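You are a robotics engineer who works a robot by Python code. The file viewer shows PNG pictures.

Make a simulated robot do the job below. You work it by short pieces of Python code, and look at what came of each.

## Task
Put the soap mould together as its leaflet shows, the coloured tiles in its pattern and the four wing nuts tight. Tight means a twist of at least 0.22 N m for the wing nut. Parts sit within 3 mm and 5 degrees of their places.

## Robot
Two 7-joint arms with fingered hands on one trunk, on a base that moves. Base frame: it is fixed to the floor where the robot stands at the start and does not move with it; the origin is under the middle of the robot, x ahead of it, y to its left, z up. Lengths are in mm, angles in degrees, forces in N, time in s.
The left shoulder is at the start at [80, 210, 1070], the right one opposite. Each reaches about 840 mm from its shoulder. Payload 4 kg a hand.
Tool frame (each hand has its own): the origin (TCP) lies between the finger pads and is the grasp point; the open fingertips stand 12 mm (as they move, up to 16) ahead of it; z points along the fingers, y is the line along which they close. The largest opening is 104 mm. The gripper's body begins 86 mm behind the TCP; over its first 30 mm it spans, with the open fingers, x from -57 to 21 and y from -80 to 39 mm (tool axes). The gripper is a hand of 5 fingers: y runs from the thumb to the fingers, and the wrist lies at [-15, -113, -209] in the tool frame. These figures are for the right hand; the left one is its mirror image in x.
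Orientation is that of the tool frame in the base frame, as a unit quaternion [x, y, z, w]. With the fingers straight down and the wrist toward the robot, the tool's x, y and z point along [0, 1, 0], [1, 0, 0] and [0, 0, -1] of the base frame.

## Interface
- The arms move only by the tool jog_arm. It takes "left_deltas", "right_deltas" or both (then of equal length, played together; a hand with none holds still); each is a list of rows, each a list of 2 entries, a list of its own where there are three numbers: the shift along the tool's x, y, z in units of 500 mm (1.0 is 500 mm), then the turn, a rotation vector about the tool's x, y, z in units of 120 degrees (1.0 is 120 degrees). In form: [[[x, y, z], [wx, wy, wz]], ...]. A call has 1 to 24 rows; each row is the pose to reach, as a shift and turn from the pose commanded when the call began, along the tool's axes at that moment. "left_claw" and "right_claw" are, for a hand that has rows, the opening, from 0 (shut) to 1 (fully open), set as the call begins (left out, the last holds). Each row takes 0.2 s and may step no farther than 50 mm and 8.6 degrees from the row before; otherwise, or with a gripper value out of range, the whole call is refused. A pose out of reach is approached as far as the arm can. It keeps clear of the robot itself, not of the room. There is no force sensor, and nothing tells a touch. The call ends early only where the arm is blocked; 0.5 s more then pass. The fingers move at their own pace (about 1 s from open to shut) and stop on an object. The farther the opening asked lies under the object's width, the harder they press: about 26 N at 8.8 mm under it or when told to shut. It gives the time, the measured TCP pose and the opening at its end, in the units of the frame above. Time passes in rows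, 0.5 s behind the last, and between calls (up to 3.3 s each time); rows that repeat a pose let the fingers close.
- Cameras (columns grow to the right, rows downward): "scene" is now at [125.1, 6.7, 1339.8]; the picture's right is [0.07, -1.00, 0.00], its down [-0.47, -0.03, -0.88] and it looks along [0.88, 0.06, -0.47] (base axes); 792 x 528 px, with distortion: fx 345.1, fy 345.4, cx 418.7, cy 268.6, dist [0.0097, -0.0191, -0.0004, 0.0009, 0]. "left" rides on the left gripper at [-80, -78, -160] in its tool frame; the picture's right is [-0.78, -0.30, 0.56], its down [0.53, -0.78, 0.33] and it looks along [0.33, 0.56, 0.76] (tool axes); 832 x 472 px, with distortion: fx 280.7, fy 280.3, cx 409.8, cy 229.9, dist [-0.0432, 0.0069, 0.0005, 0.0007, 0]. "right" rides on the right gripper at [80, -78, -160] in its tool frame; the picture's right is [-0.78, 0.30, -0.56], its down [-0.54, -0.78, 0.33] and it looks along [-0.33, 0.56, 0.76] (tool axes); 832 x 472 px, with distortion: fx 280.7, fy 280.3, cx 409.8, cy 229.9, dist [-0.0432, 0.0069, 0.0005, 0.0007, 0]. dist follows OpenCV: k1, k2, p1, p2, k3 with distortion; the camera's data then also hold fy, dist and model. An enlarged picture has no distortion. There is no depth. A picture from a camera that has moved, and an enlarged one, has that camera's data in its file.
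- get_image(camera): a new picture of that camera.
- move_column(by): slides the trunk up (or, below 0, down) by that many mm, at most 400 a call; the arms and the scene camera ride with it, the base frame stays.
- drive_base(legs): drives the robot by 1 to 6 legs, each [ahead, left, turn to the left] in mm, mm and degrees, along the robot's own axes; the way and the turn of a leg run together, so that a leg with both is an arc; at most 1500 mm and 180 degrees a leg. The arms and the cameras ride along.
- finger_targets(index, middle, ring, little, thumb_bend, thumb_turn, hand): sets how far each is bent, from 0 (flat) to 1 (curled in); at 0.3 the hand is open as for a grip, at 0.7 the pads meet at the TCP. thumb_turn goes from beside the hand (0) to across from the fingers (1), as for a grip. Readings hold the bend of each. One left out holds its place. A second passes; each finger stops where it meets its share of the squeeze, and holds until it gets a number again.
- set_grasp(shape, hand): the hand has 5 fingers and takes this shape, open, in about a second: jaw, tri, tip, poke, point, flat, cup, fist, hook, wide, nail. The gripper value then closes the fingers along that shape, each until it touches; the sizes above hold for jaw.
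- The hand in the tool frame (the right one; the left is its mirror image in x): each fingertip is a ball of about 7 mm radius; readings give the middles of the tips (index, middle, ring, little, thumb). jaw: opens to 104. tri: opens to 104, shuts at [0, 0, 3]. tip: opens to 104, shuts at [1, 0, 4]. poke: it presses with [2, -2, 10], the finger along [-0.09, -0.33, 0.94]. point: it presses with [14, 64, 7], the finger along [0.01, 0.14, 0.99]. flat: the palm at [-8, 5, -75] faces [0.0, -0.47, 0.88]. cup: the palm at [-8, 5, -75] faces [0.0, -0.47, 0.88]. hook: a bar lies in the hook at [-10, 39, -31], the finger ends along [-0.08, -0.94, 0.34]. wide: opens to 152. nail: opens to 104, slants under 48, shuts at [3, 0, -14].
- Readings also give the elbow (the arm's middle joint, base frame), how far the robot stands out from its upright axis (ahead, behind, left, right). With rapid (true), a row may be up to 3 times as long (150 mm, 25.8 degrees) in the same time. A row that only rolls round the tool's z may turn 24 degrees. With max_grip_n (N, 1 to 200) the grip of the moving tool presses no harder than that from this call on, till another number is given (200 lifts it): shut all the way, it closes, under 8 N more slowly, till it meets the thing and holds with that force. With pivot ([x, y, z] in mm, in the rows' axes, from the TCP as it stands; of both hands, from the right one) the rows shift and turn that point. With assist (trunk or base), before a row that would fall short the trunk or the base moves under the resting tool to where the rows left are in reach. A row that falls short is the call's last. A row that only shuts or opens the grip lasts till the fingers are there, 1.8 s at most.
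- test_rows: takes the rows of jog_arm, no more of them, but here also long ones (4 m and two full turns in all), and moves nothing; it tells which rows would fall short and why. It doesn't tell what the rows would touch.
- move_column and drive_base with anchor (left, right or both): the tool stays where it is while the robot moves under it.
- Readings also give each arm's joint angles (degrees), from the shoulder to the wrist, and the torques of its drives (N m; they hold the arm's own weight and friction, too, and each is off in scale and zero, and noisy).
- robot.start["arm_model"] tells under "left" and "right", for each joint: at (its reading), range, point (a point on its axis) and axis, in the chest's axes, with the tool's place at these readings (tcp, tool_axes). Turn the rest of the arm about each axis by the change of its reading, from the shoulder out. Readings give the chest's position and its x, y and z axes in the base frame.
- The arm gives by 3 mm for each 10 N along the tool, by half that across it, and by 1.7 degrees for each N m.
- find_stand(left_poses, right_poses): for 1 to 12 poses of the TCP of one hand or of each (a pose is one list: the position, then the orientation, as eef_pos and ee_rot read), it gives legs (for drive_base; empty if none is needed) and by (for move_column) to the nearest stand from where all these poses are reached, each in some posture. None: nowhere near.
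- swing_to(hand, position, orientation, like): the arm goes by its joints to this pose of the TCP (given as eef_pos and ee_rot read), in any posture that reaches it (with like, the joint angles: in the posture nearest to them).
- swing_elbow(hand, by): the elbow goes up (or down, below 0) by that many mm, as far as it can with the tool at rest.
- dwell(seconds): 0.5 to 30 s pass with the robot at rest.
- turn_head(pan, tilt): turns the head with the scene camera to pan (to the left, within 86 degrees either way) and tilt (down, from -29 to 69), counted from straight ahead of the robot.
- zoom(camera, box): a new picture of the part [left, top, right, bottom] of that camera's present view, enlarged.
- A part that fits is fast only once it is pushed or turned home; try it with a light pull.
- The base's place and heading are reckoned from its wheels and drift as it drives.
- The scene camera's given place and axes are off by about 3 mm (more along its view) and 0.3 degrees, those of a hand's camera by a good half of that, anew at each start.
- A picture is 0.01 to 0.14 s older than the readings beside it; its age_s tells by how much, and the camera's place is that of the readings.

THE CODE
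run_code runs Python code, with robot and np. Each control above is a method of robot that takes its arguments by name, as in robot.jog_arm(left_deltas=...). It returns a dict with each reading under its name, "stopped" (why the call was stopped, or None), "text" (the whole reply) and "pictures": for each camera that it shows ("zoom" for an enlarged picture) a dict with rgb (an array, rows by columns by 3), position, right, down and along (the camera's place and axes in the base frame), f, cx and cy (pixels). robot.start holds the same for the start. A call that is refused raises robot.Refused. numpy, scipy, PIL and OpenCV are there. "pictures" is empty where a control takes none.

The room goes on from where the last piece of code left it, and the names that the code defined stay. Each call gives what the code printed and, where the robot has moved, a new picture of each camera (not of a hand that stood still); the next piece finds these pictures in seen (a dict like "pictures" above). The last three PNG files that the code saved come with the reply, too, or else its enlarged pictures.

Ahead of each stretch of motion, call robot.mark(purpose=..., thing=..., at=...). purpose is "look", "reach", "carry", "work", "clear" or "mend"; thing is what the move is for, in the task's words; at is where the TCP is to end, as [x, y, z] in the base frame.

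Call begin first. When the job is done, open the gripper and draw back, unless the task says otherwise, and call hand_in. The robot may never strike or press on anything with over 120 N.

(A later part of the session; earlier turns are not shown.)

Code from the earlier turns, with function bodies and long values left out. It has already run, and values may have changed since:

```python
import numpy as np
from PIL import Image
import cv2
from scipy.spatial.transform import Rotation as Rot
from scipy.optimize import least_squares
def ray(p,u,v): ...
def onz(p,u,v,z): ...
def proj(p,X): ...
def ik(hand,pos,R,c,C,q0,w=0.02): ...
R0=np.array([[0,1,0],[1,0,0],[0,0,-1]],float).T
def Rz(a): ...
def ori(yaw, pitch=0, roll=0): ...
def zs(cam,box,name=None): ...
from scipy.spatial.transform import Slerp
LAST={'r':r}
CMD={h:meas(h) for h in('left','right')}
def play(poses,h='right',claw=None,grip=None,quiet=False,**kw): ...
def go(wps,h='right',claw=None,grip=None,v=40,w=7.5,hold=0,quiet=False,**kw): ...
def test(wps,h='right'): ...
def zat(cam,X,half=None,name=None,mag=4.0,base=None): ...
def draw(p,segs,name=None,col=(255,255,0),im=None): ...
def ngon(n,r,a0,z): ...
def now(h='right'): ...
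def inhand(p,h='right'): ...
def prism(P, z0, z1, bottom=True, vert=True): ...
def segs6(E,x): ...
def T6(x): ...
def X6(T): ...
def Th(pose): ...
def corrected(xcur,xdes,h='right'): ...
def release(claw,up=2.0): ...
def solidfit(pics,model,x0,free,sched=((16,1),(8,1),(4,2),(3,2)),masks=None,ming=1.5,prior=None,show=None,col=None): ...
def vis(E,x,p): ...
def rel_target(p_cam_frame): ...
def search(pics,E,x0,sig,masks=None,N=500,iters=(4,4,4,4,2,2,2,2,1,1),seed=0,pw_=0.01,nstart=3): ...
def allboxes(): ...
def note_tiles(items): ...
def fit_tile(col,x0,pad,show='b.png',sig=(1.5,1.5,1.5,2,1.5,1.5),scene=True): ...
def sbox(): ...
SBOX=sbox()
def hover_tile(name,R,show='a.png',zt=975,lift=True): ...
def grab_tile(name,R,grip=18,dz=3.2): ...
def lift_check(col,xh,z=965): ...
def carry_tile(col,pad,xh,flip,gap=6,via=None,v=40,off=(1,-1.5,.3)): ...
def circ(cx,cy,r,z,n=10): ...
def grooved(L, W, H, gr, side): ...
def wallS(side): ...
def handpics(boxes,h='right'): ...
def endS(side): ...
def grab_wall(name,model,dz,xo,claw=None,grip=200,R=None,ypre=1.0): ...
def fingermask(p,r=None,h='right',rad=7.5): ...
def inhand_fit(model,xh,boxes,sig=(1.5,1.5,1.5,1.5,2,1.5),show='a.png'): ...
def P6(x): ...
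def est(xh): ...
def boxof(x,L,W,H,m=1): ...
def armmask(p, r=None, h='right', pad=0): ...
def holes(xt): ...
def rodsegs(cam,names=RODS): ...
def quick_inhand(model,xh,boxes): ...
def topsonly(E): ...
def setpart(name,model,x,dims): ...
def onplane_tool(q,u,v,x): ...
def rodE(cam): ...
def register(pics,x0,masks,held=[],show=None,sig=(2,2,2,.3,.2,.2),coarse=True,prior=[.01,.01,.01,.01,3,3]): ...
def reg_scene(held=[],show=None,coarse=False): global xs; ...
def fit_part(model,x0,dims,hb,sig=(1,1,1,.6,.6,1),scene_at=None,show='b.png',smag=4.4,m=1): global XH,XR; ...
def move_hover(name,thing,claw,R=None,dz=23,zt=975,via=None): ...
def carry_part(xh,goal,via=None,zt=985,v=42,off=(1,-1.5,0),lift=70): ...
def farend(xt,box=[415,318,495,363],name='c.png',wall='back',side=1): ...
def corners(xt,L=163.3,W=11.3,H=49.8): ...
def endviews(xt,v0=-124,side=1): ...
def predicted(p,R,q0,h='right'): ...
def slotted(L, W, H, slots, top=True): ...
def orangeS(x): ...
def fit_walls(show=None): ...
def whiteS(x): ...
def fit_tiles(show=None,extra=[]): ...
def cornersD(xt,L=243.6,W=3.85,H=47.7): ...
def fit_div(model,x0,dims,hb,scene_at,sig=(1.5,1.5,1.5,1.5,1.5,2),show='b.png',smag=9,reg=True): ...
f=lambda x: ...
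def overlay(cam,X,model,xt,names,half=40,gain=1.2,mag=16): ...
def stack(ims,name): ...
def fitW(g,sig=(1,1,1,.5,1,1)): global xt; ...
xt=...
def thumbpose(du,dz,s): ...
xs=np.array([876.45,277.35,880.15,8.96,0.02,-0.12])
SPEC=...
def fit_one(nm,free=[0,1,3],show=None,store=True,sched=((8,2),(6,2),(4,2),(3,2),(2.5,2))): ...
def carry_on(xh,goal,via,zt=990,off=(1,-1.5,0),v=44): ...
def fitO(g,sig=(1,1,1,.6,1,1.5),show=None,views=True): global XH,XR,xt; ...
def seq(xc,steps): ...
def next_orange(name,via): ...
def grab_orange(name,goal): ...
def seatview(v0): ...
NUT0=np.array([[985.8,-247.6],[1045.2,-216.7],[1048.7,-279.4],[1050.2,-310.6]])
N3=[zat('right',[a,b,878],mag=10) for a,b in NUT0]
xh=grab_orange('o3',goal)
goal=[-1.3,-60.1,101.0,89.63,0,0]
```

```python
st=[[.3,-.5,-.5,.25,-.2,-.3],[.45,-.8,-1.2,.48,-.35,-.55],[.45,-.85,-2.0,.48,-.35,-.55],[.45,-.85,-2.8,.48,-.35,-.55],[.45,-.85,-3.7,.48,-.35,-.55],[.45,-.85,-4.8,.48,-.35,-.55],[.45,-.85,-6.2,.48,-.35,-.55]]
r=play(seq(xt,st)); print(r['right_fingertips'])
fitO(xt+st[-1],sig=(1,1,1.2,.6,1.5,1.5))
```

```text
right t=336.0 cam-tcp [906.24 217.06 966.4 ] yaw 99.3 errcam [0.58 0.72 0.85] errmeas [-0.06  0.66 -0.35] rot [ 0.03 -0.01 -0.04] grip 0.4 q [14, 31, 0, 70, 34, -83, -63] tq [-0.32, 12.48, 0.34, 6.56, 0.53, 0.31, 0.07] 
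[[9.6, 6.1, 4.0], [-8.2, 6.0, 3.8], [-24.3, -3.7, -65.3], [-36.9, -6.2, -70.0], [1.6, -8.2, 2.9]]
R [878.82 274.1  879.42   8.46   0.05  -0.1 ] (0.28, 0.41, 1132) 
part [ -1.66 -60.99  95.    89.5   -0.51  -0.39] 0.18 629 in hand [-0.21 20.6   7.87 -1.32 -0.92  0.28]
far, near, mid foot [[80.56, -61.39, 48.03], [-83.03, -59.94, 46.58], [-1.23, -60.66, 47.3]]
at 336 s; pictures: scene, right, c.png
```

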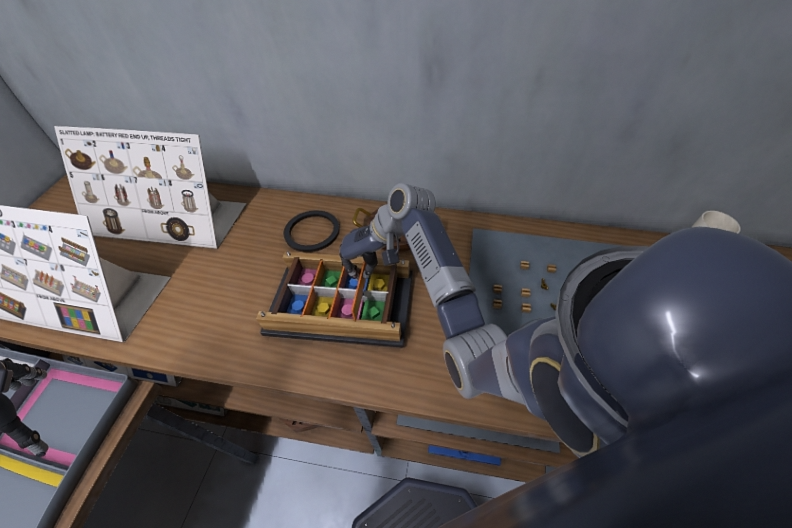

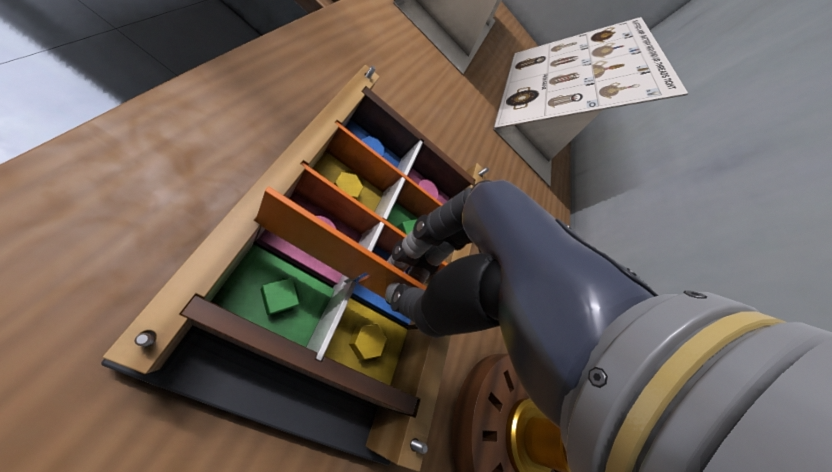

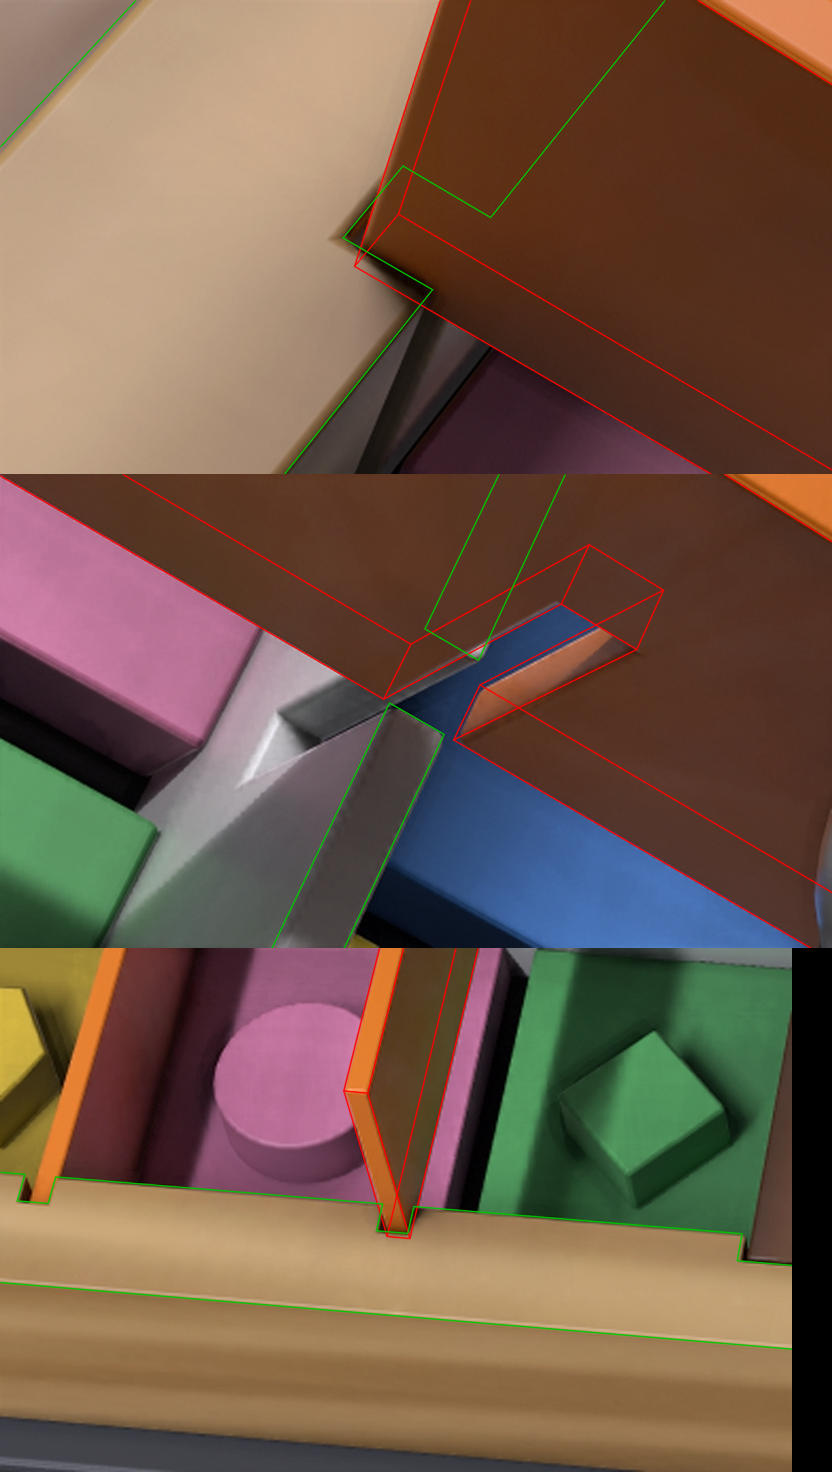

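```python
st=[[0,.35,0,.1,0,0.1],[0,.7,-.3,.2,0,0.2],[0,.85,-1.0,.2,0,.3],[0,.85,-2,.2,0,.3],[0,.8,-3.3,.2,0,.3]]
r=play(seq(xt,st)); print(r['right_fingertips'])
fitO(xt+st[-1],sig=(1,1,1.2,.6,1.5,1.5),views=False)
```

```text
right t=337.5 cam-tcp [904.82 218.85 961.4 ] yaw 99.3 errcam [-0.71  1.69 -0.84] errmeas [-0.94  0.24 -0.75] rot [ 0.33  0.21 -0.17] grip 0.4 q [14, 31, 0, 69, 34, -82, -63] tq [-0.16, 13.59, 0.62, 6.42, 0.62, 0.31, 0.05] 
[[9.6, 6.1, 4.0], [-8.2, 6.0, 3.8], [-24.3, -3.7, -65.3], [-36.9, -6.2, -70.0], [-0.4, -7.7, 2.6]]
R [877.22 273.89 877.95   8.51   0.13   0.04] (0.28, 0.4, 1144) 
part [ -1.29 -58.63  91.83  89.75   0.13   1.23] 0.21 614 in hand [ 0.09 20.45  8.08 -1.11 -0.31  1.85]
far, near, mid foot [[80.4, -60.02, 43.96], [-83.2, -59.29, 44.32], [-1.4, -59.65, 44.14]]
at 337 s; pictures: scene, right, 1750_zoom.png, 1751_zoom.png, 1753_zoom.png
```

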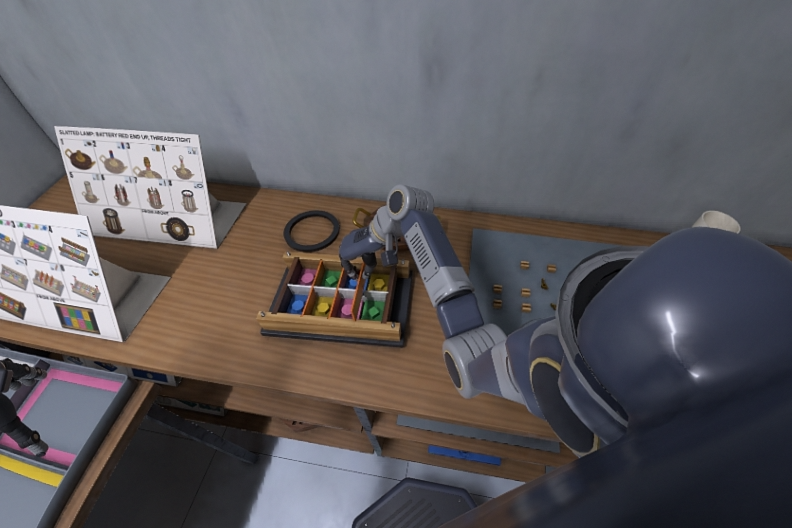

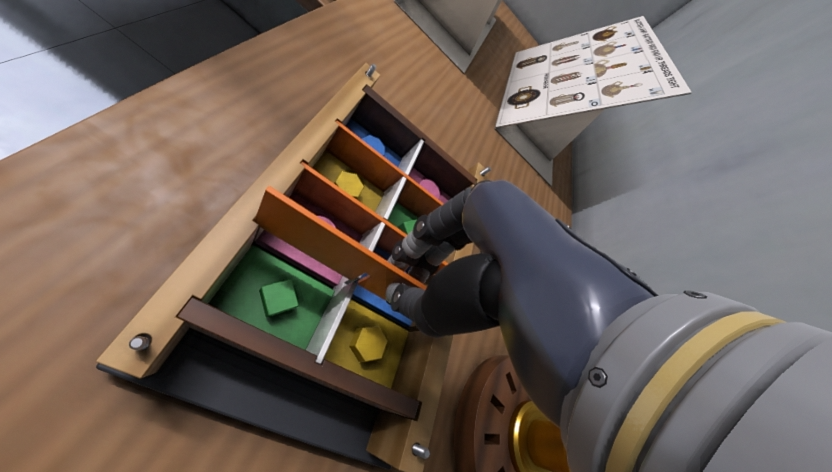

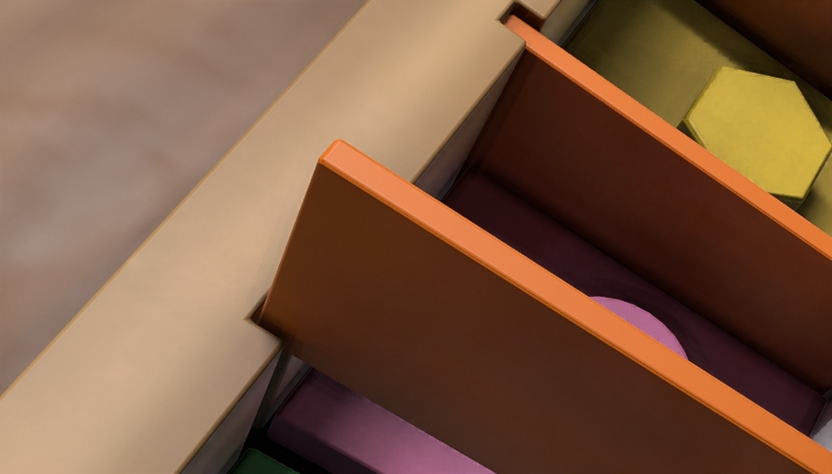

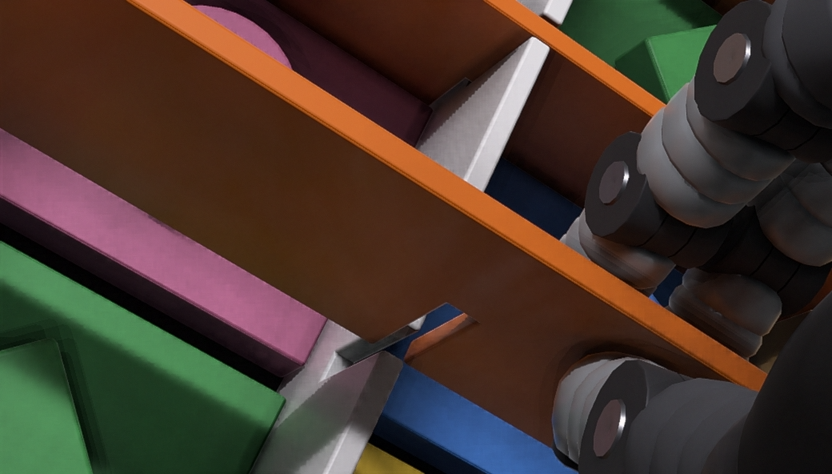

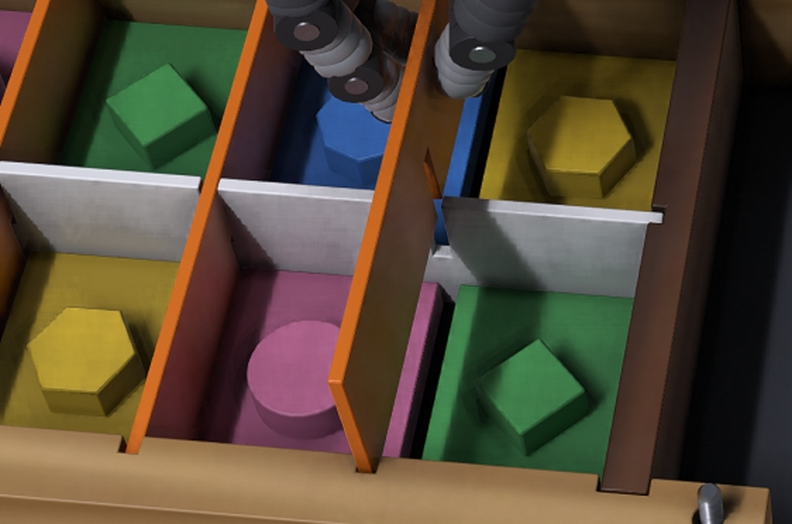

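```python
g1=[-1.35,-59.85,75,89.65,0,0.6]; g2=[-1.35,-59.85,67,89.65,0,0.6]
r=go([corrected(xt,g1)+(5,),corrected(xt,g2)+(1.8,)],w=1); print(r['right_fingertips'])
fitO(g2,sig=(1,1,2,.6,1.5,1.5),views=False)
stack([overlay('right',[-81,-60,50],orangeS,xt,['front'],32,1.1),overlay('right',[0,-60,38],orangeS,xt,['white'],32,1.3)],'c.png')
```

```text
right t=339.6 cam-tcp [905.23 217.92 937.69] yaw 99.4 errcam [-0.44  1.91  0.24] errmeas [ 0.03  1.19 -0.65] rot [-0.34  0.04 -0.02] grip 1.2 q [14, 29, 0, 66, 34, -79, -66] tq [-0.02, 12.06, 0.42, 6.01, 0.53, 0.09, 0.03] 
[[9.6, 6.1, 4.0], [-8.2, 6.0, 3.8], [-24.3, -3.7, -65.3], [-36.9, -6.2, -70.0], [0.2, -8.3, 1.9]]
R [877.94 274.4  878.73   8.55  -0.15  -0.11] (0.24, 0.41, 1056) 
part [ -1.68 -60.67  66.95  89.44  -0.21  -0.34] 0.14 524 in hand [-0.18 20.44  8.06 -1.41 -0.6   0.5 ]
far, near, mid foot [[80.29, -61.19, 19.55], [-83.3, -59.58, 18.96], [-1.5, -60.39, 19.25]]
at 340 s; pictures: scene, right, c.png
```

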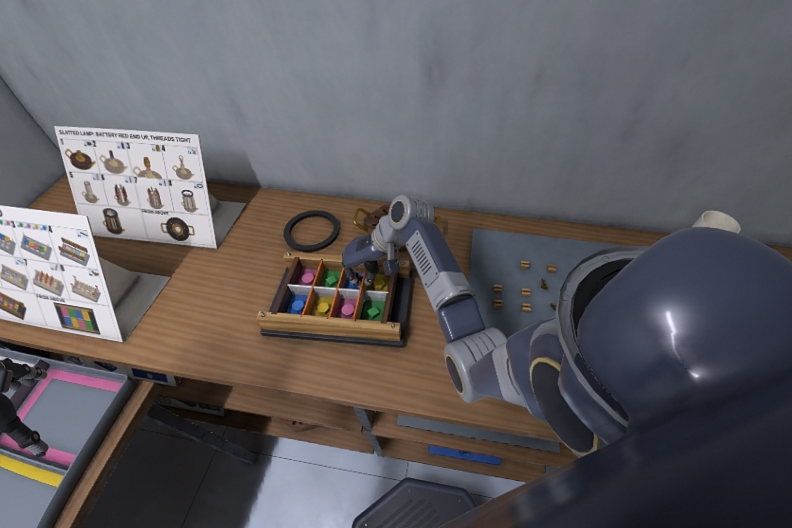

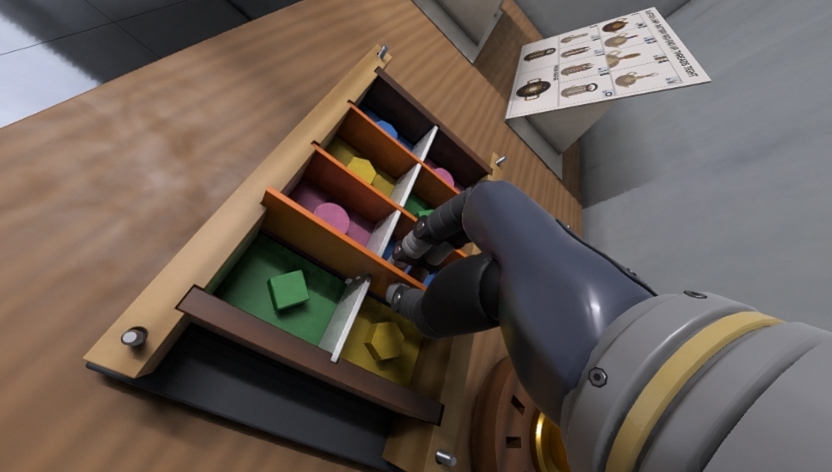

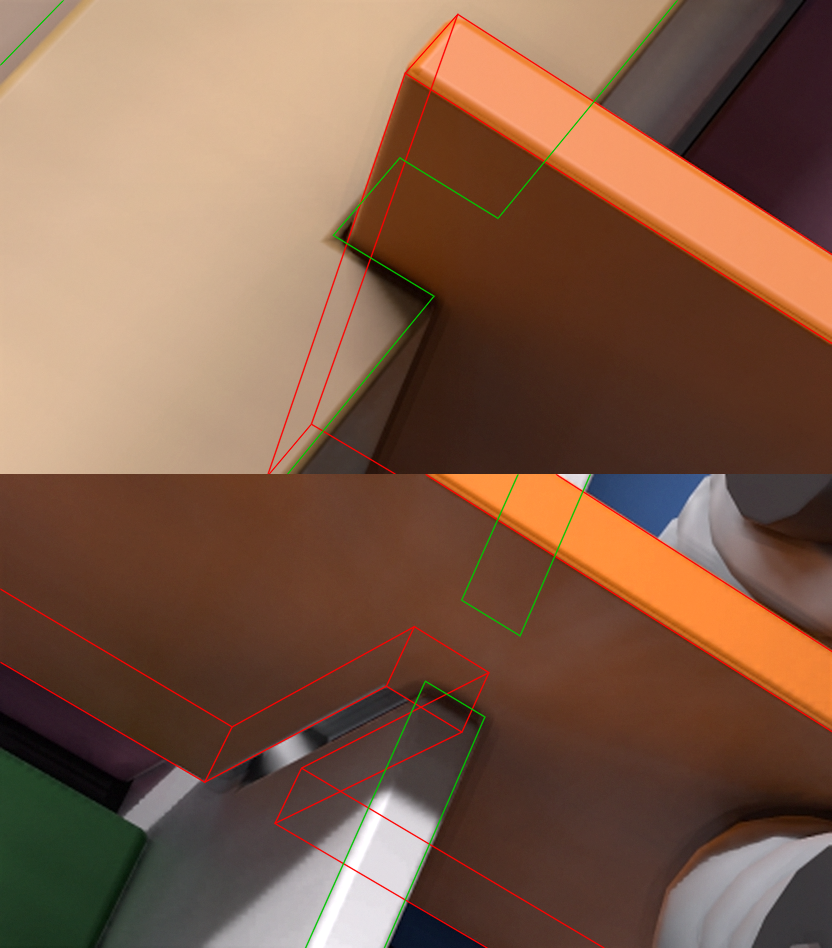

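```python
c,Rc=CMD['right']
r=go([(c+[0,0,-6],Rc,3.5),(c+[0,0,-12],Rc,1.8),(c+[0,0,-21],Rc,3)]); print(r['right_fingertips'])
seatview(-60)
```

```text
right t=341.8 cam-tcp [905.32 216.59 917.27] yaw 99.4 errcam [-0.35  0.59  0.82] errmeas [0.03 0.59 1.55] rot [-0.34  0.06 -0.06] grip 1.3 q [14, 29, 0, 63, 35, -76, -68] tq [-0.6, 11.58, 0.2, 5.96, 0.52, -0.07, 0.06] 
[[9.6, 6.1, 4.0], [-8.2, 6.0, 3.8], [-24.3, -3.7, -65.3], [-36.9, -6.2, -70.0], [0.2, -8.3, 1.9]]
at 342 s; pictures: scene, right, c.png
```

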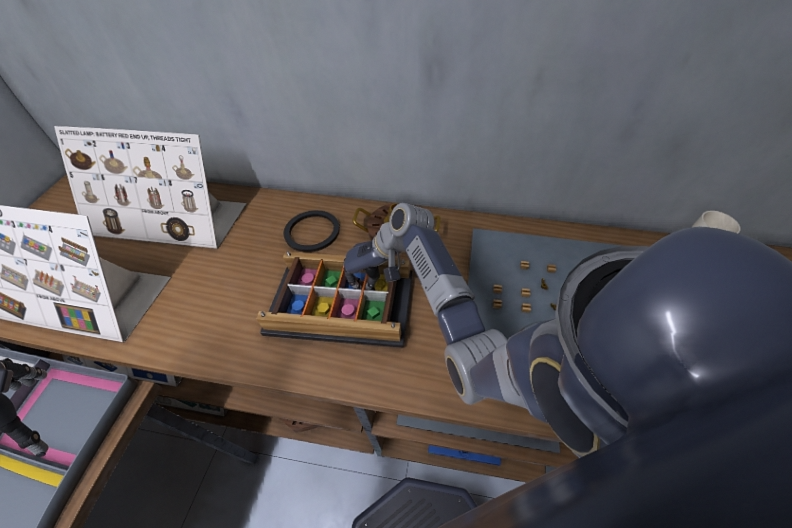

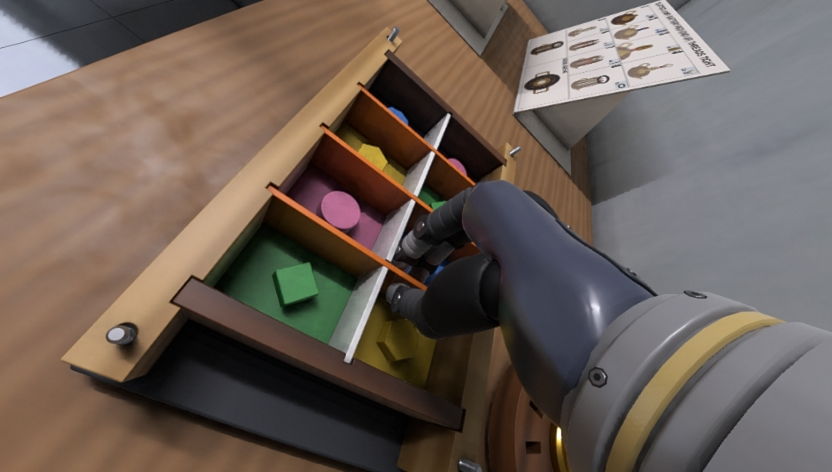

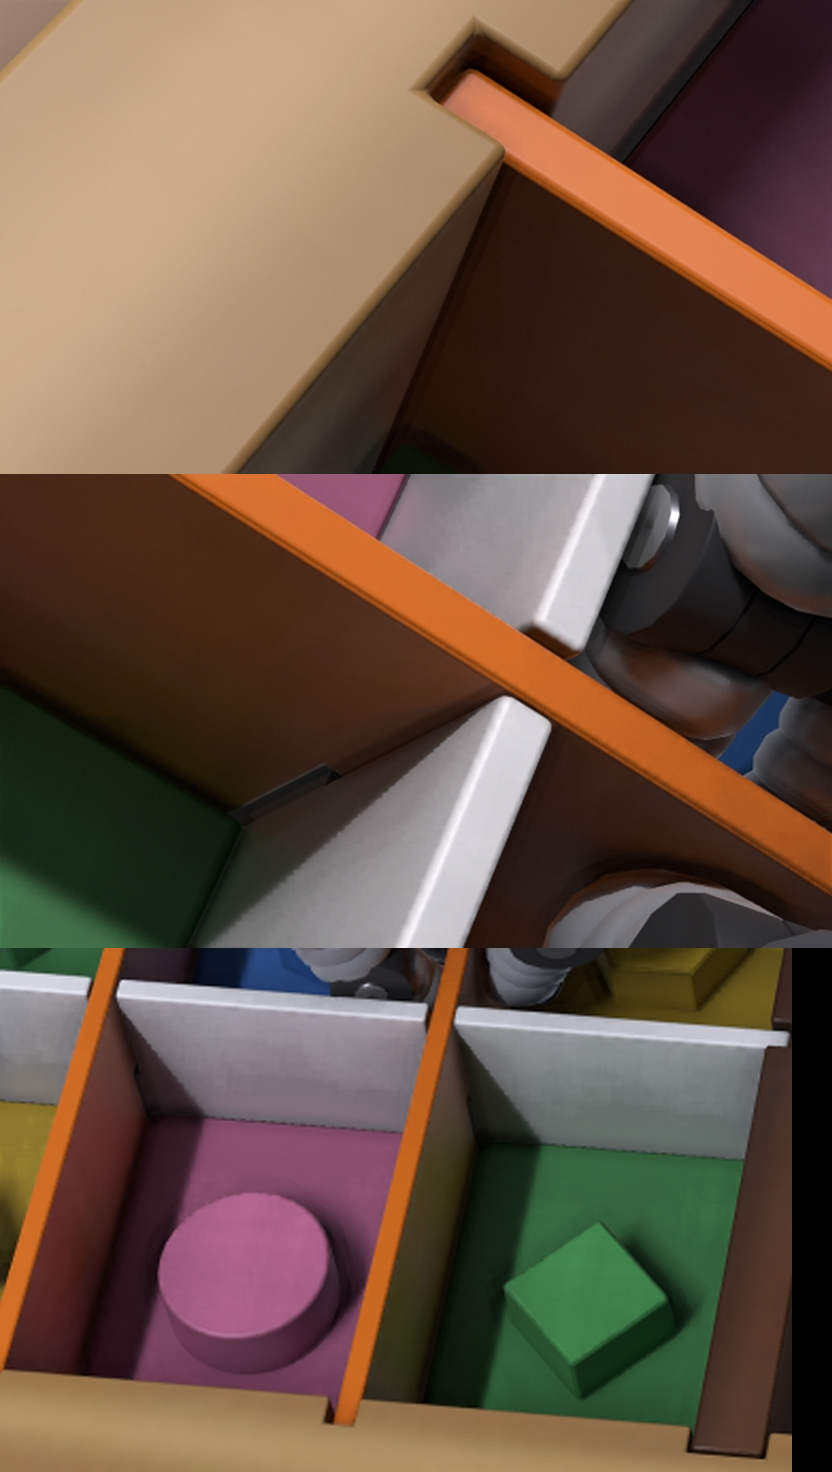

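```python
setpart('o3',orangeS,[-1.5,-60.2,47.7,89.6,0,0],(163.6,3.9,47.7))
RODW=np.array([P6([a,b,62,0,0,0])[:3] for a,b in [(88,146),(88,-146),(-88,146),(-88,-146)]]); print(RODW)
def stand_chest(bx,by,hd,z):
    C=Rz(hd) if np.shape(Rz(hd))==(3,3) else None
    return np.array([bx+2,by+5,z]),C
def yawrange(p,c,C,q0=None,step=10):
    sh=c+C@np.array([77,-210,0]); y0=np.degrees(np.arctan2(p[1]-sh[1],p[0]-sh[0]))
    q,e=ik('right',p,ori(y0),c,C,np.array([10,30,0,70,0,-75,0.]),w=.1)
    if e>3: return None
    out=[]
    for s in(-1,1):
        qq=q.copy(); y=y0
        while abs(y-y0)<200:
            q2,e=ik('right',p,ori(y+s*step),c,C,qq,w=.1)
            if e>2 or q2[3]<15: break
            qq=q2;y+=s*step
        out.append(round(y))
    return out
for st in [(377,-69,49.3,1370),(377,-69,49.3,1250),(385,110,49.3,1370),(385,110,49.3,1270),(385,110,49.3,1200),(385,60,49.3,1250)]:
    c,C=stand_chest(*st); print(st,'rods',[yawrange(r+[0,0,-3],c,C) for r in RODW],'nuts',[yawrange(np.r_[n,865],c,C) for n in NUT0])
```

```text
[[942.63 430.29 940.8 ]
 [986.2  141.56 940.8 ]
 [768.6  404.04 940.8 ]
 [812.17 115.31 940.8 ]]
(377, -69, 49.3, 1370) rods [None, [-84, 136], [2, 132], [-151, 249]] nuts [[-165, 115], [-119, 91], [-117, 73], [-120, 60]]
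(377, -69, 49.3, 1250) rods [[18, 78], [-104, 166], [-18, 142], [-151, 249]] nuts [[-205, 185], [-159, 131], [-147, 103], [-150, 90]]
(385, 110, 49.3, 1370) rods [[-51, 129], [-165, 205], [-115, 255], [-90, 220]] nuts [[-136, 54], [-109, 41], [-105, 15], [-97, 3]]
(385, 110, 49.3, 1270) rods [[-61, 149], [-175, 215], [-125, 265], [-40, 200]] nuts [[-166, 74], [-139, 61], [-125, 35], [-117, 23]]
(385, 110, 49.3, 1200) rods [[-71, 159], [-185, 215], [-135, 265], None] nuts [[-176, 94], [-149, 71], [-135, 45], [-127, 33]]
(385, 60, 49.3, 1250) rods [[-48, 132], [-168, 222], [-112, 258], [-19, 81]] nuts [[-191, 119], [-154, 86], [-140, 60], [-133, 47]]
at 342 s; pictures: none, as the robot has not moved
```

```python
ob=[dict(c=(252,253),i=[(115,137),(397,308)],o=[(40,88),(468,350)],r=[(178,208),(318,299)]),
    dict(c=(248,257),i=[(294,98),(220,315)],o=[(315,40),(203,382)],r=[(273,200),None]),
    dict(c=(249,253),i=[(388,175),(158,262)],o=[(444,150),(101,291)],r=[(309,228),None]),
    dict(c=(246,258),i=[(331,132),None],o=[(358,82),None],r=[(277,204),None])]
def f(y):
    ri,zi,ro,zo,rr=y[:5]; out=[]
    for k,o in enumerate(ob):
        cx,cy,a=y[5+3*k:8+3*k]; d=np.array([np.cos(np.radians(a)),np.sin(np.radians(a)),0]); c=np.array([cx,cy,875.5])
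        out+=list(proj(N3[k],[c])[0]-np.array(o['c'])-[166,0])
        for key,r_,z_ in(('i',ri,zi),('o',ro,zo),('r',rr,0)):
            for s,uv in zip((1,-1),o[key]):
                if uv is not None: out+=list(proj(N3[k],[c+s*r_*d+[0,0,z_]])[0]-np.array(uv)-[166,0])
    return np.array(out)
s=least_squares(f,np.r_[11,10,17,10,5,NUT0[0],90,NUT0[1],15,NUT0[2],-22,NUT0[3],0]); print(s.x.round(2),abs(s.fun).max())
NP=s.x[5:].reshape(4,3); nd=s.x[:5]
ims=[]
for k in range(4):
    x=np.r_[NP[k,:2],875.5,NP[k,2],0,0]; im=(np.clip(N3[k]['rgb']/255.*1.8,0,1)*255).astype(np.uint8)
    for r_,z_,col in((7,0,(255,0,0)),(3.4,0,(255,0,0)),(7,-9,(0,255,0))): im=draw(N3[k],segs6(circ(0,0,r_,z_),x),col=col,im=im)
    ims.append(im[:,166:666])
Image.fromarray(np.vstack([np.hstack(ims[:2]),np.hstack(ims[2:])])).save('d.png')
```

```text
[  10.25    8.55   15.66    8.75    5.51  985.22 -248.     89.25 1044.87 -216.74   24.38 1048.53 -279.95  -27.56 1049.48 -311.66    6.52] 7.378615520419544
at 342 s; pictures: d.png
```

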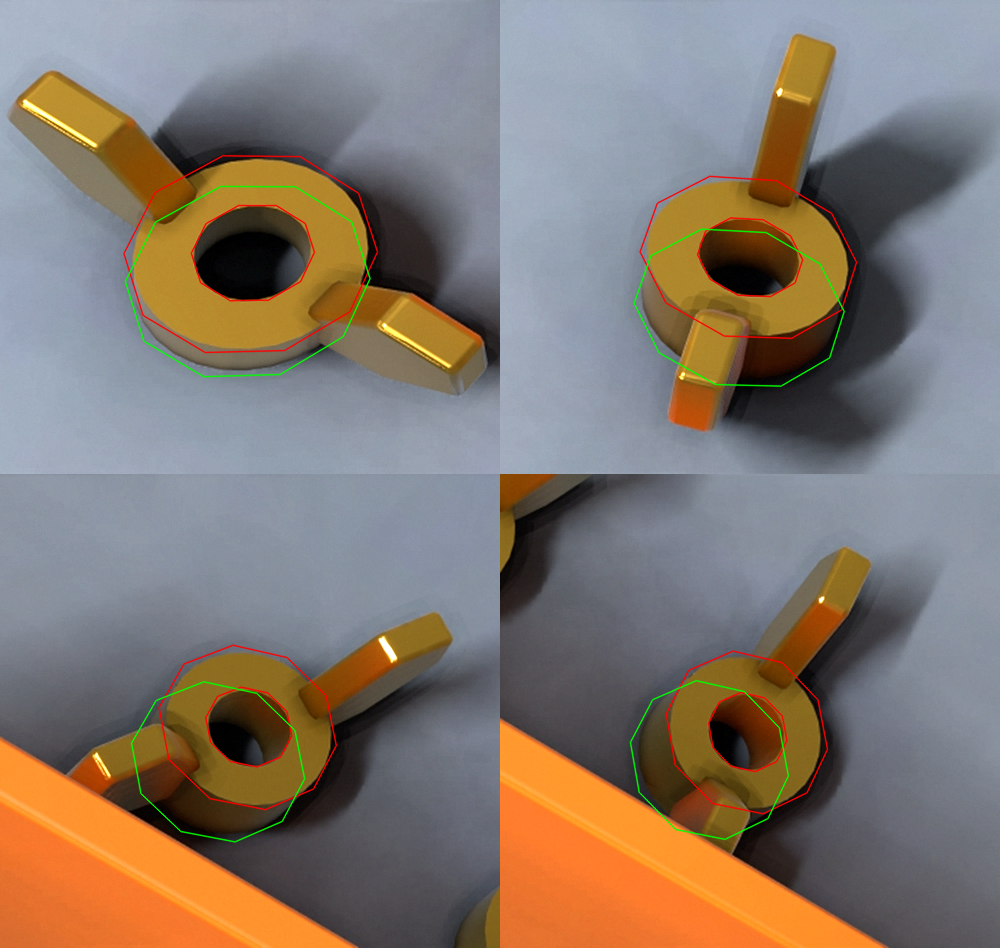

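```python
robot.mark(purpose='clear',thing='cross divider',at=[905,216,985])
release(.18,up=2.2)
c,Rc=CMD['right']; sl=Slerp([0,1],Rot.from_matrix([Rc,ori(-0.7)]))
go([(c+[0,0,34],Rc,20),(np.r_[c[:2]+[5,-30],985],sl(.08).as_matrix())],v=45,quiet=True)
robot.mark(purpose='reach',thing='wing nut',at=[985,-250,864])
LAST['r']=robot.set_grasp(shape='nail',hand='right')
R=ori(-0.7); p=np.r_[NP[0,:2],890]+R@[-2.3,1,0]+[0,-1,0]
w=[(np.array([945,0,975.]),sl(.55).as_matrix()),(np.r_[p[:2]+[-4,20],925],R),(p,R,18)]
test(w); r=go(w,v=48,w=8.3,claw=.23,grip=6); print(r['right_fingertips'],r['right_grip_width'])
P=zs('right',[320,215,480,345],'c.png')
P=zs('scene',SBOX,'d.png')
```

```text
every row is in reach
right fingertips at the last pose, as now bent (base frame): [[1043.0, -250.0, 886.0], [982.0, -260.0, 932.0], [978.0, -275.0, 944.0], [977.0, -286.0, 951.0], [928.0, -250.0, 887.0]]
right t=348.4 cam-tcp [ 985.54 -250.18  890.08] yaw -0.7 errcam [-0.65  1.13  0.08] errmeas [-0.29  0.81 -0.4 ] rot [ 0.06  0.03 -0.  ] grip 23.1 q [44, 6, 31, 87, 15, -59, -30] tq [-0.52, 7.0, -0.49, 6.88, 0.15, 0.65, 0.07] 
[[3.0, 18.6, -13.3], [-8.8, -3.8, -46.4], [-25.3, -6.3, -55.1], [-37.2, -8.2, -62.1], [2.8, -20.1, -15.2]] 23.1
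at 348 s; pictures: scene, right, c.png, d.png
```

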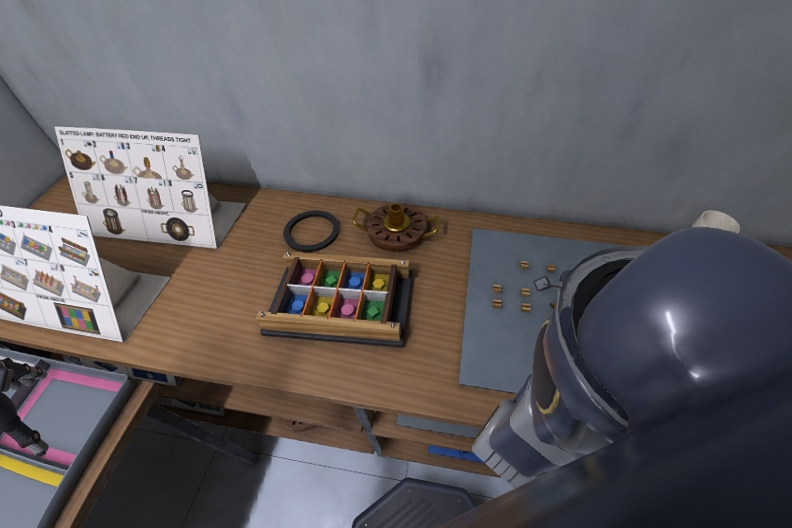

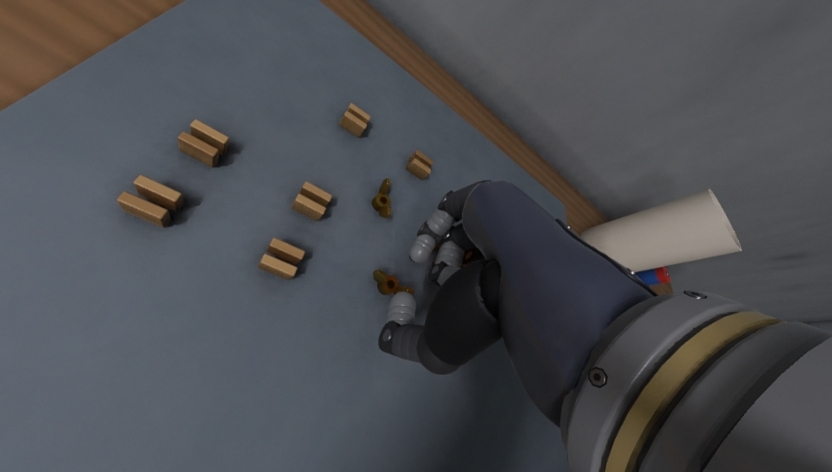

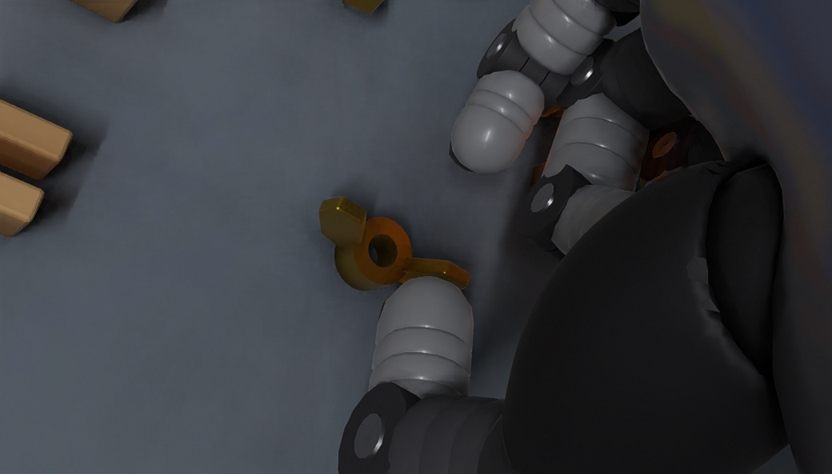

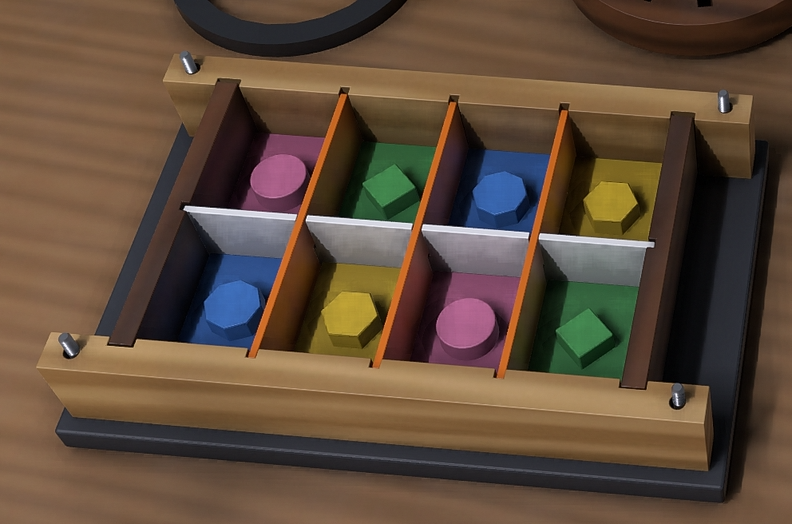

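```python
def onplane(p,u,v,X,n):
    o,d=ray(p,u,v); return o+d*((X-o)@n)/(d@n)
a=np.radians(NP[0,2]); d=np.array([np.cos(a),np.sin(a),0]); n=np.array([-np.sin(a),np.cos(a),0]); c0=np.r_[NP[0,:2],875.5]
for uv in [(165,222),(100,150),(22,103),(10,115),(55,175),(140,222),(310,318),(385,335),(458,372),(458,395),(385,375),(325,345)]:
    X=onplane(N3[0],uv[0]+166,uv[1],c0+1.5*n,n)-c0; print(uv,round(X@d,1),round(X[2],1))
# blocks near the nuts
b=robot.get_image(camera='right')['pictures']['right']
B_=robot.get_image(camera='right')['pictures']['right']
P=zat('right',[1045,-217,878],mag=10,name='c.png')
for uv in [(311,185),(332,195),(326,203),(303,192),(296,200),(320,212)]: print(onz(b,*uv,876))
```

```text
(165, 222) 5.3 1.3
(100, 150) 9.9 10.5
(22, 103) 15.3 10.3
(10, 115) 16.3 4.9
(55, 175) 13.5 -4.8
(140, 222) 7.2 -3.4
(310, 318) -5.6 -1.0
(385, 335) -10.8 7.6
(458, 372) -16.1 9.9
(458, 395) -16.8 3.0
(385, 375) -11.7 -4.6
(325, 345) -7.1 -6.7
[1019.35 -165.49  876.  ]
[1021.85 -180.96  876.  ]
[1013.57 -180.33  876.  ]
[1011.21 -163.82  876.  ]
[1003.23 -163.08  876.  ]
[1005.02 -180.06  876.  ]
at 348 s; pictures: c.png
```

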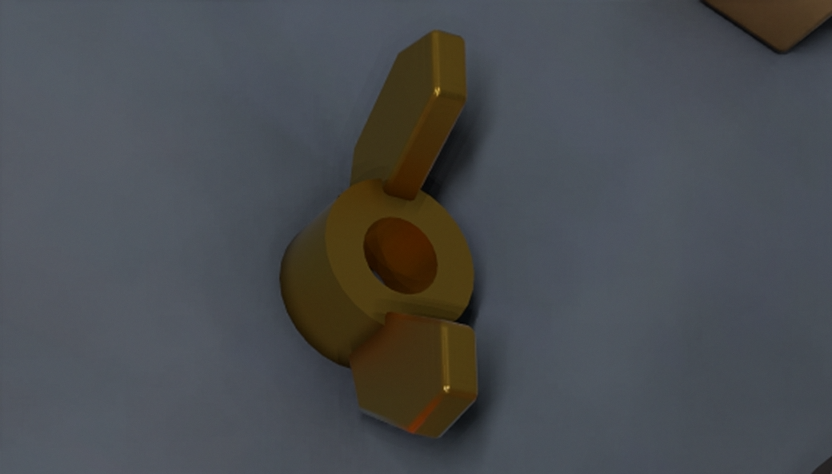

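```python
ND=np.array([6.9,8.2,3.35,3.0,5.4,10.2,8.7,15.8,8.7,17,3.5,12.5,-4.7])
def nutS(x):
    rh,hh,ro,t,r0,r1,z1,r2,z2,r3,z3,r4,z4=x[6:] if len(x)>6 else ND
    E=prism(ngon(16,rh/np.cos(np.pi/16)*.995,11.25,0),-hh,0)
    E=[e for e in E if not (abs((e[0][1]+e[1][1])/2)<2.2 and abs(e[0][2])+abs(e[1][2])<1e-6)]
    E+=circ(0,0,ro,0,12)
    for s in(1,-1):
        P=[(s*r0,0),(s*r1,z1),(s*r2,z2),(s*r3,z3),(s*r4,z4),(s*6.8,z4-1)]
        M=np.array([[1,0,0.],[0,0,-1],[0,1,0]])
        for e in prism(P,-t/2,t/2):
            e=tuple(M@v for v in e)
            if max(abs(e[0][0]),abs(e[1][0]))>6.9: E.append(e)
    return E
def nutboxes(x): return [(np.array(x[:6],float),[10.5,-1.5,-2],[16,1.5,8.5]),(np.array(x[:6],float),[-16,-1.5,-2],[-10.5,1.5,8.5]),(np.array(x[:6],float),[-5.2,-5.2,-8.2],[5.2,5.2,0])]
def goldmask(p,grow=7):
    im=cv2.GaussianBlur(p['rgb'],(0,0),1.2).astype(float); r_,g_,b_=im[...,0],im[...,1],im[...,2]
    return ((r_+g_)/2>b_*2.1+4)
P1=zat('right',[1045,-217,878],mag=10)
xa=np.r_[NP[1,:2],874.7,NP[1,2],0,0]
views=[(P1,xa.copy()),(N3[1],xa.copy()),(N3[0],np.r_[NP[0,:2],874.7,NP[0,2],0,0]),(zat('right',[985,-248,878],mag=10),np.r_[NP[0,:2],874.7,NP[0,2],0,0])]
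ims=[]; X=[]
for p,x0 in views:
    x1,sc=search([p],nutS(x0),x0,(1.5,1.5,0,3,0,0)); x1,e,n=solidfit([p],nutS,x1,[0,1,3],sched=((8,2),(6,2),(4,2))); X.append(x1); print(x1,e,n)
    im=(np.clip(p['rgb']/255.*1.8,0,1)*255).astype(np.uint8); E=nutS(x1); ims.append(draw(p,segs6(E,x1)[vis(E,x1,p)>0],col=(255,0,0),im=im)[:,166:666])
Image.fromarray(np.vstack([np.hstack(ims[:2]),np.hstack(ims[2:])])).save('d.png')
```

```text
[1045.29 -217.18  874.7    23.85   -0.     -0.  ] 0.81 215
[1045.23 -216.5   874.7    24.14   -0.     -0.  ] 0.81 237
[ 985.36 -247.85  874.7    88.95    0.     -0.  ] 0.91 277
[ 985.4  -248.56  874.7    89.22    0.      0.  ] 0.91 235
at 348 s; pictures: d.png
```

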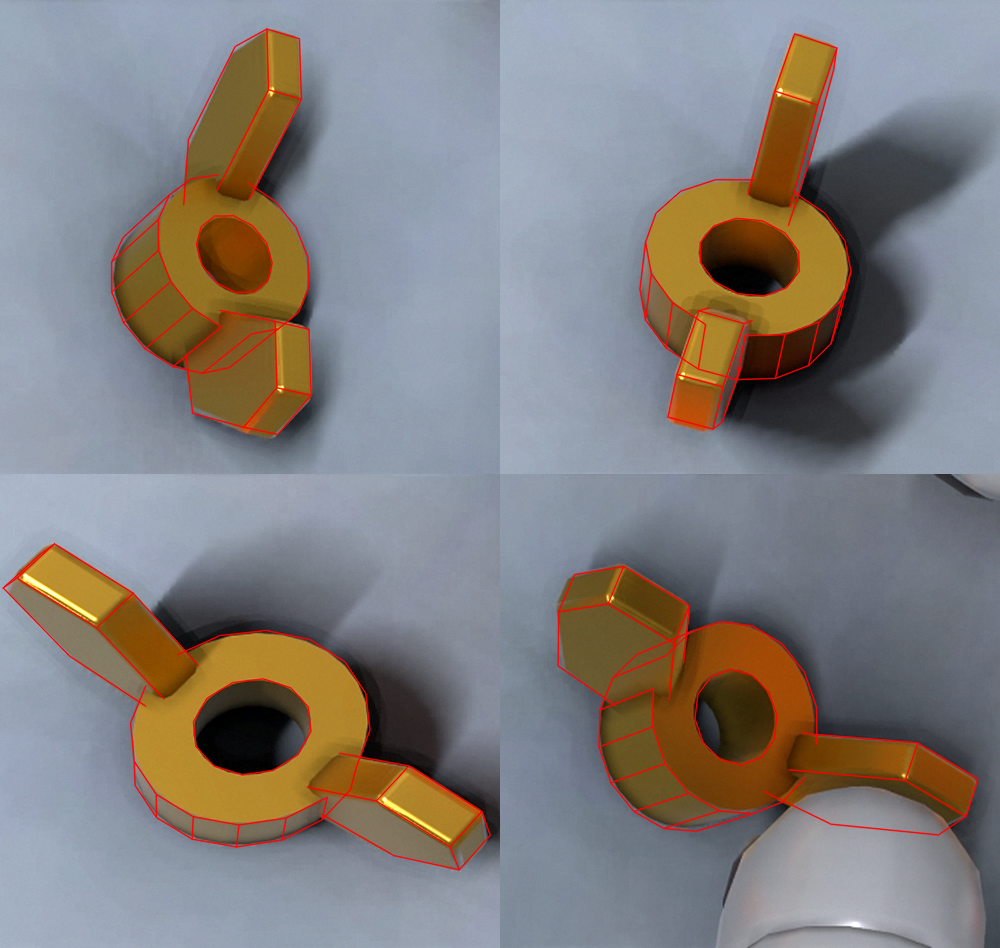

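```python
P=zs('right',[365,225,465,330]); q=inhand(P); im=(np.clip(P['rgb']/255.*1.6,0,1)*255).astype(np.uint8)
for i in(0,4):
    t=np.array(LAST['r']['right_fingertips'][i]); X=R0@t; c=proj(q,X)[0]; rr=7*q['f']/((X-q['position'])@q['along']); print(c,rr)
    cv2.circle(im,(int(c[0]),int(c[1])),int(rr),(255,0,0),1,cv2.LINE_AA)
Image.fromarray(im).save('c.png'); print(R0, q['position'])
print(X6(np.linalg.inv(Th(now()))@T6(X[3] if False else np.array([985.4,-248.56,874.7,89.2,0,0]))))
```

```text
[436.26 118.54] 46.01273530757618
[365.93 352.45] 52.26332302945471
[[ 0.  1.  0.]
 [ 1.  0.  0.]
 [ 0.  0. -1.]] [-78.  80. 160.]
[ -0.15   1.61 -15.38  89.9   -0.03   0.06]
at 348 s; pictures: c.png
```

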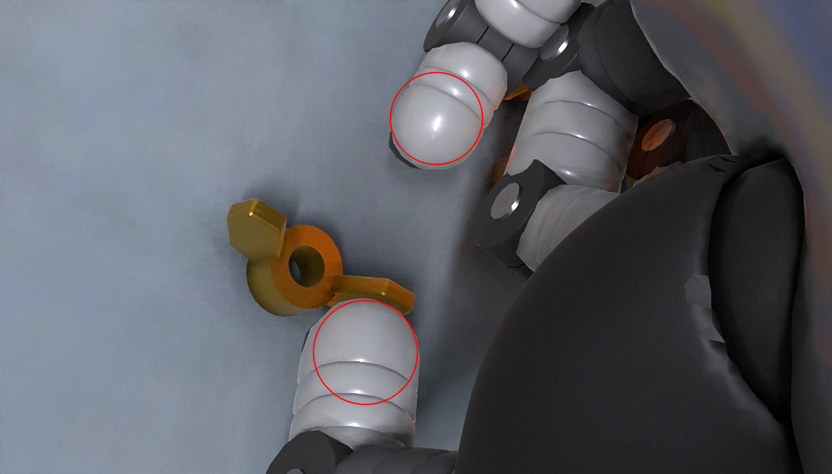

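```python
xn=np.array([985.4,-248.56,874.7,89.2,0,0]); R=CMD['right'][1]
p=rel_target(np.r_[xn[:2],864.0]-R@np.array([3.0,-0.9,0]))
r=go([(np.r_[p[:2],p[2]+18],R,8),(np.r_[p[:2],p[2]+4],R,9),(p,R,4)]); print(r['right_fingertips'])
P=zs('right',[365,225,465,330],'d.png')
r=play([CMD['right']],claw=0,grip=6); print(r['right_fingertips'],r['right_grip_width'])
P=zs('right',[365,225,465,330],'c.png')
```

```text
right t=349.8 cam-tcp [ 987.67 -251.41  864.6 ] yaw -0.5 errcam [0.75 1.29 0.68] errmeas [0.38 1.1  1.28] rot [0.14 0.01 0.19] grip 23.1 q [45, 6, 31, 82, 16, -54, -32] tq [0.17, 7.61, -0.04, 6.4, 0.28, 0.67, -0.01] 
[[3.0, 18.6, -13.3], [-8.8, -3.8, -46.4], [-25.3, -6.3, -55.1], [-37.2, -8.2, -62.1], [2.8, -20.1, -15.2]]
right t=351.1 cam-tcp [ 987.38 -251.94  864.32] yaw -0.5 errcam [0.47 0.76 0.4 ] errmeas [-0.12 -0.1  -1.12] rot [ 0.14 -0.02  0.15] grip 7.9 q [45, 6, 31, 82, 16, -54, -32] tq [-0.24, 7.37, -0.33, 6.84, 0.15, 0.47, 0.05] 
[[3.3, 9.8, -13.8], [-9.0, -4.2, -51.3], [-24.6, -6.9, -58.7], [-35.8, -8.0, -65.1], [2.7, -13.1, -16.7]] 7.9
at 351 s; pictures: scene, right, d.png, c.png
```

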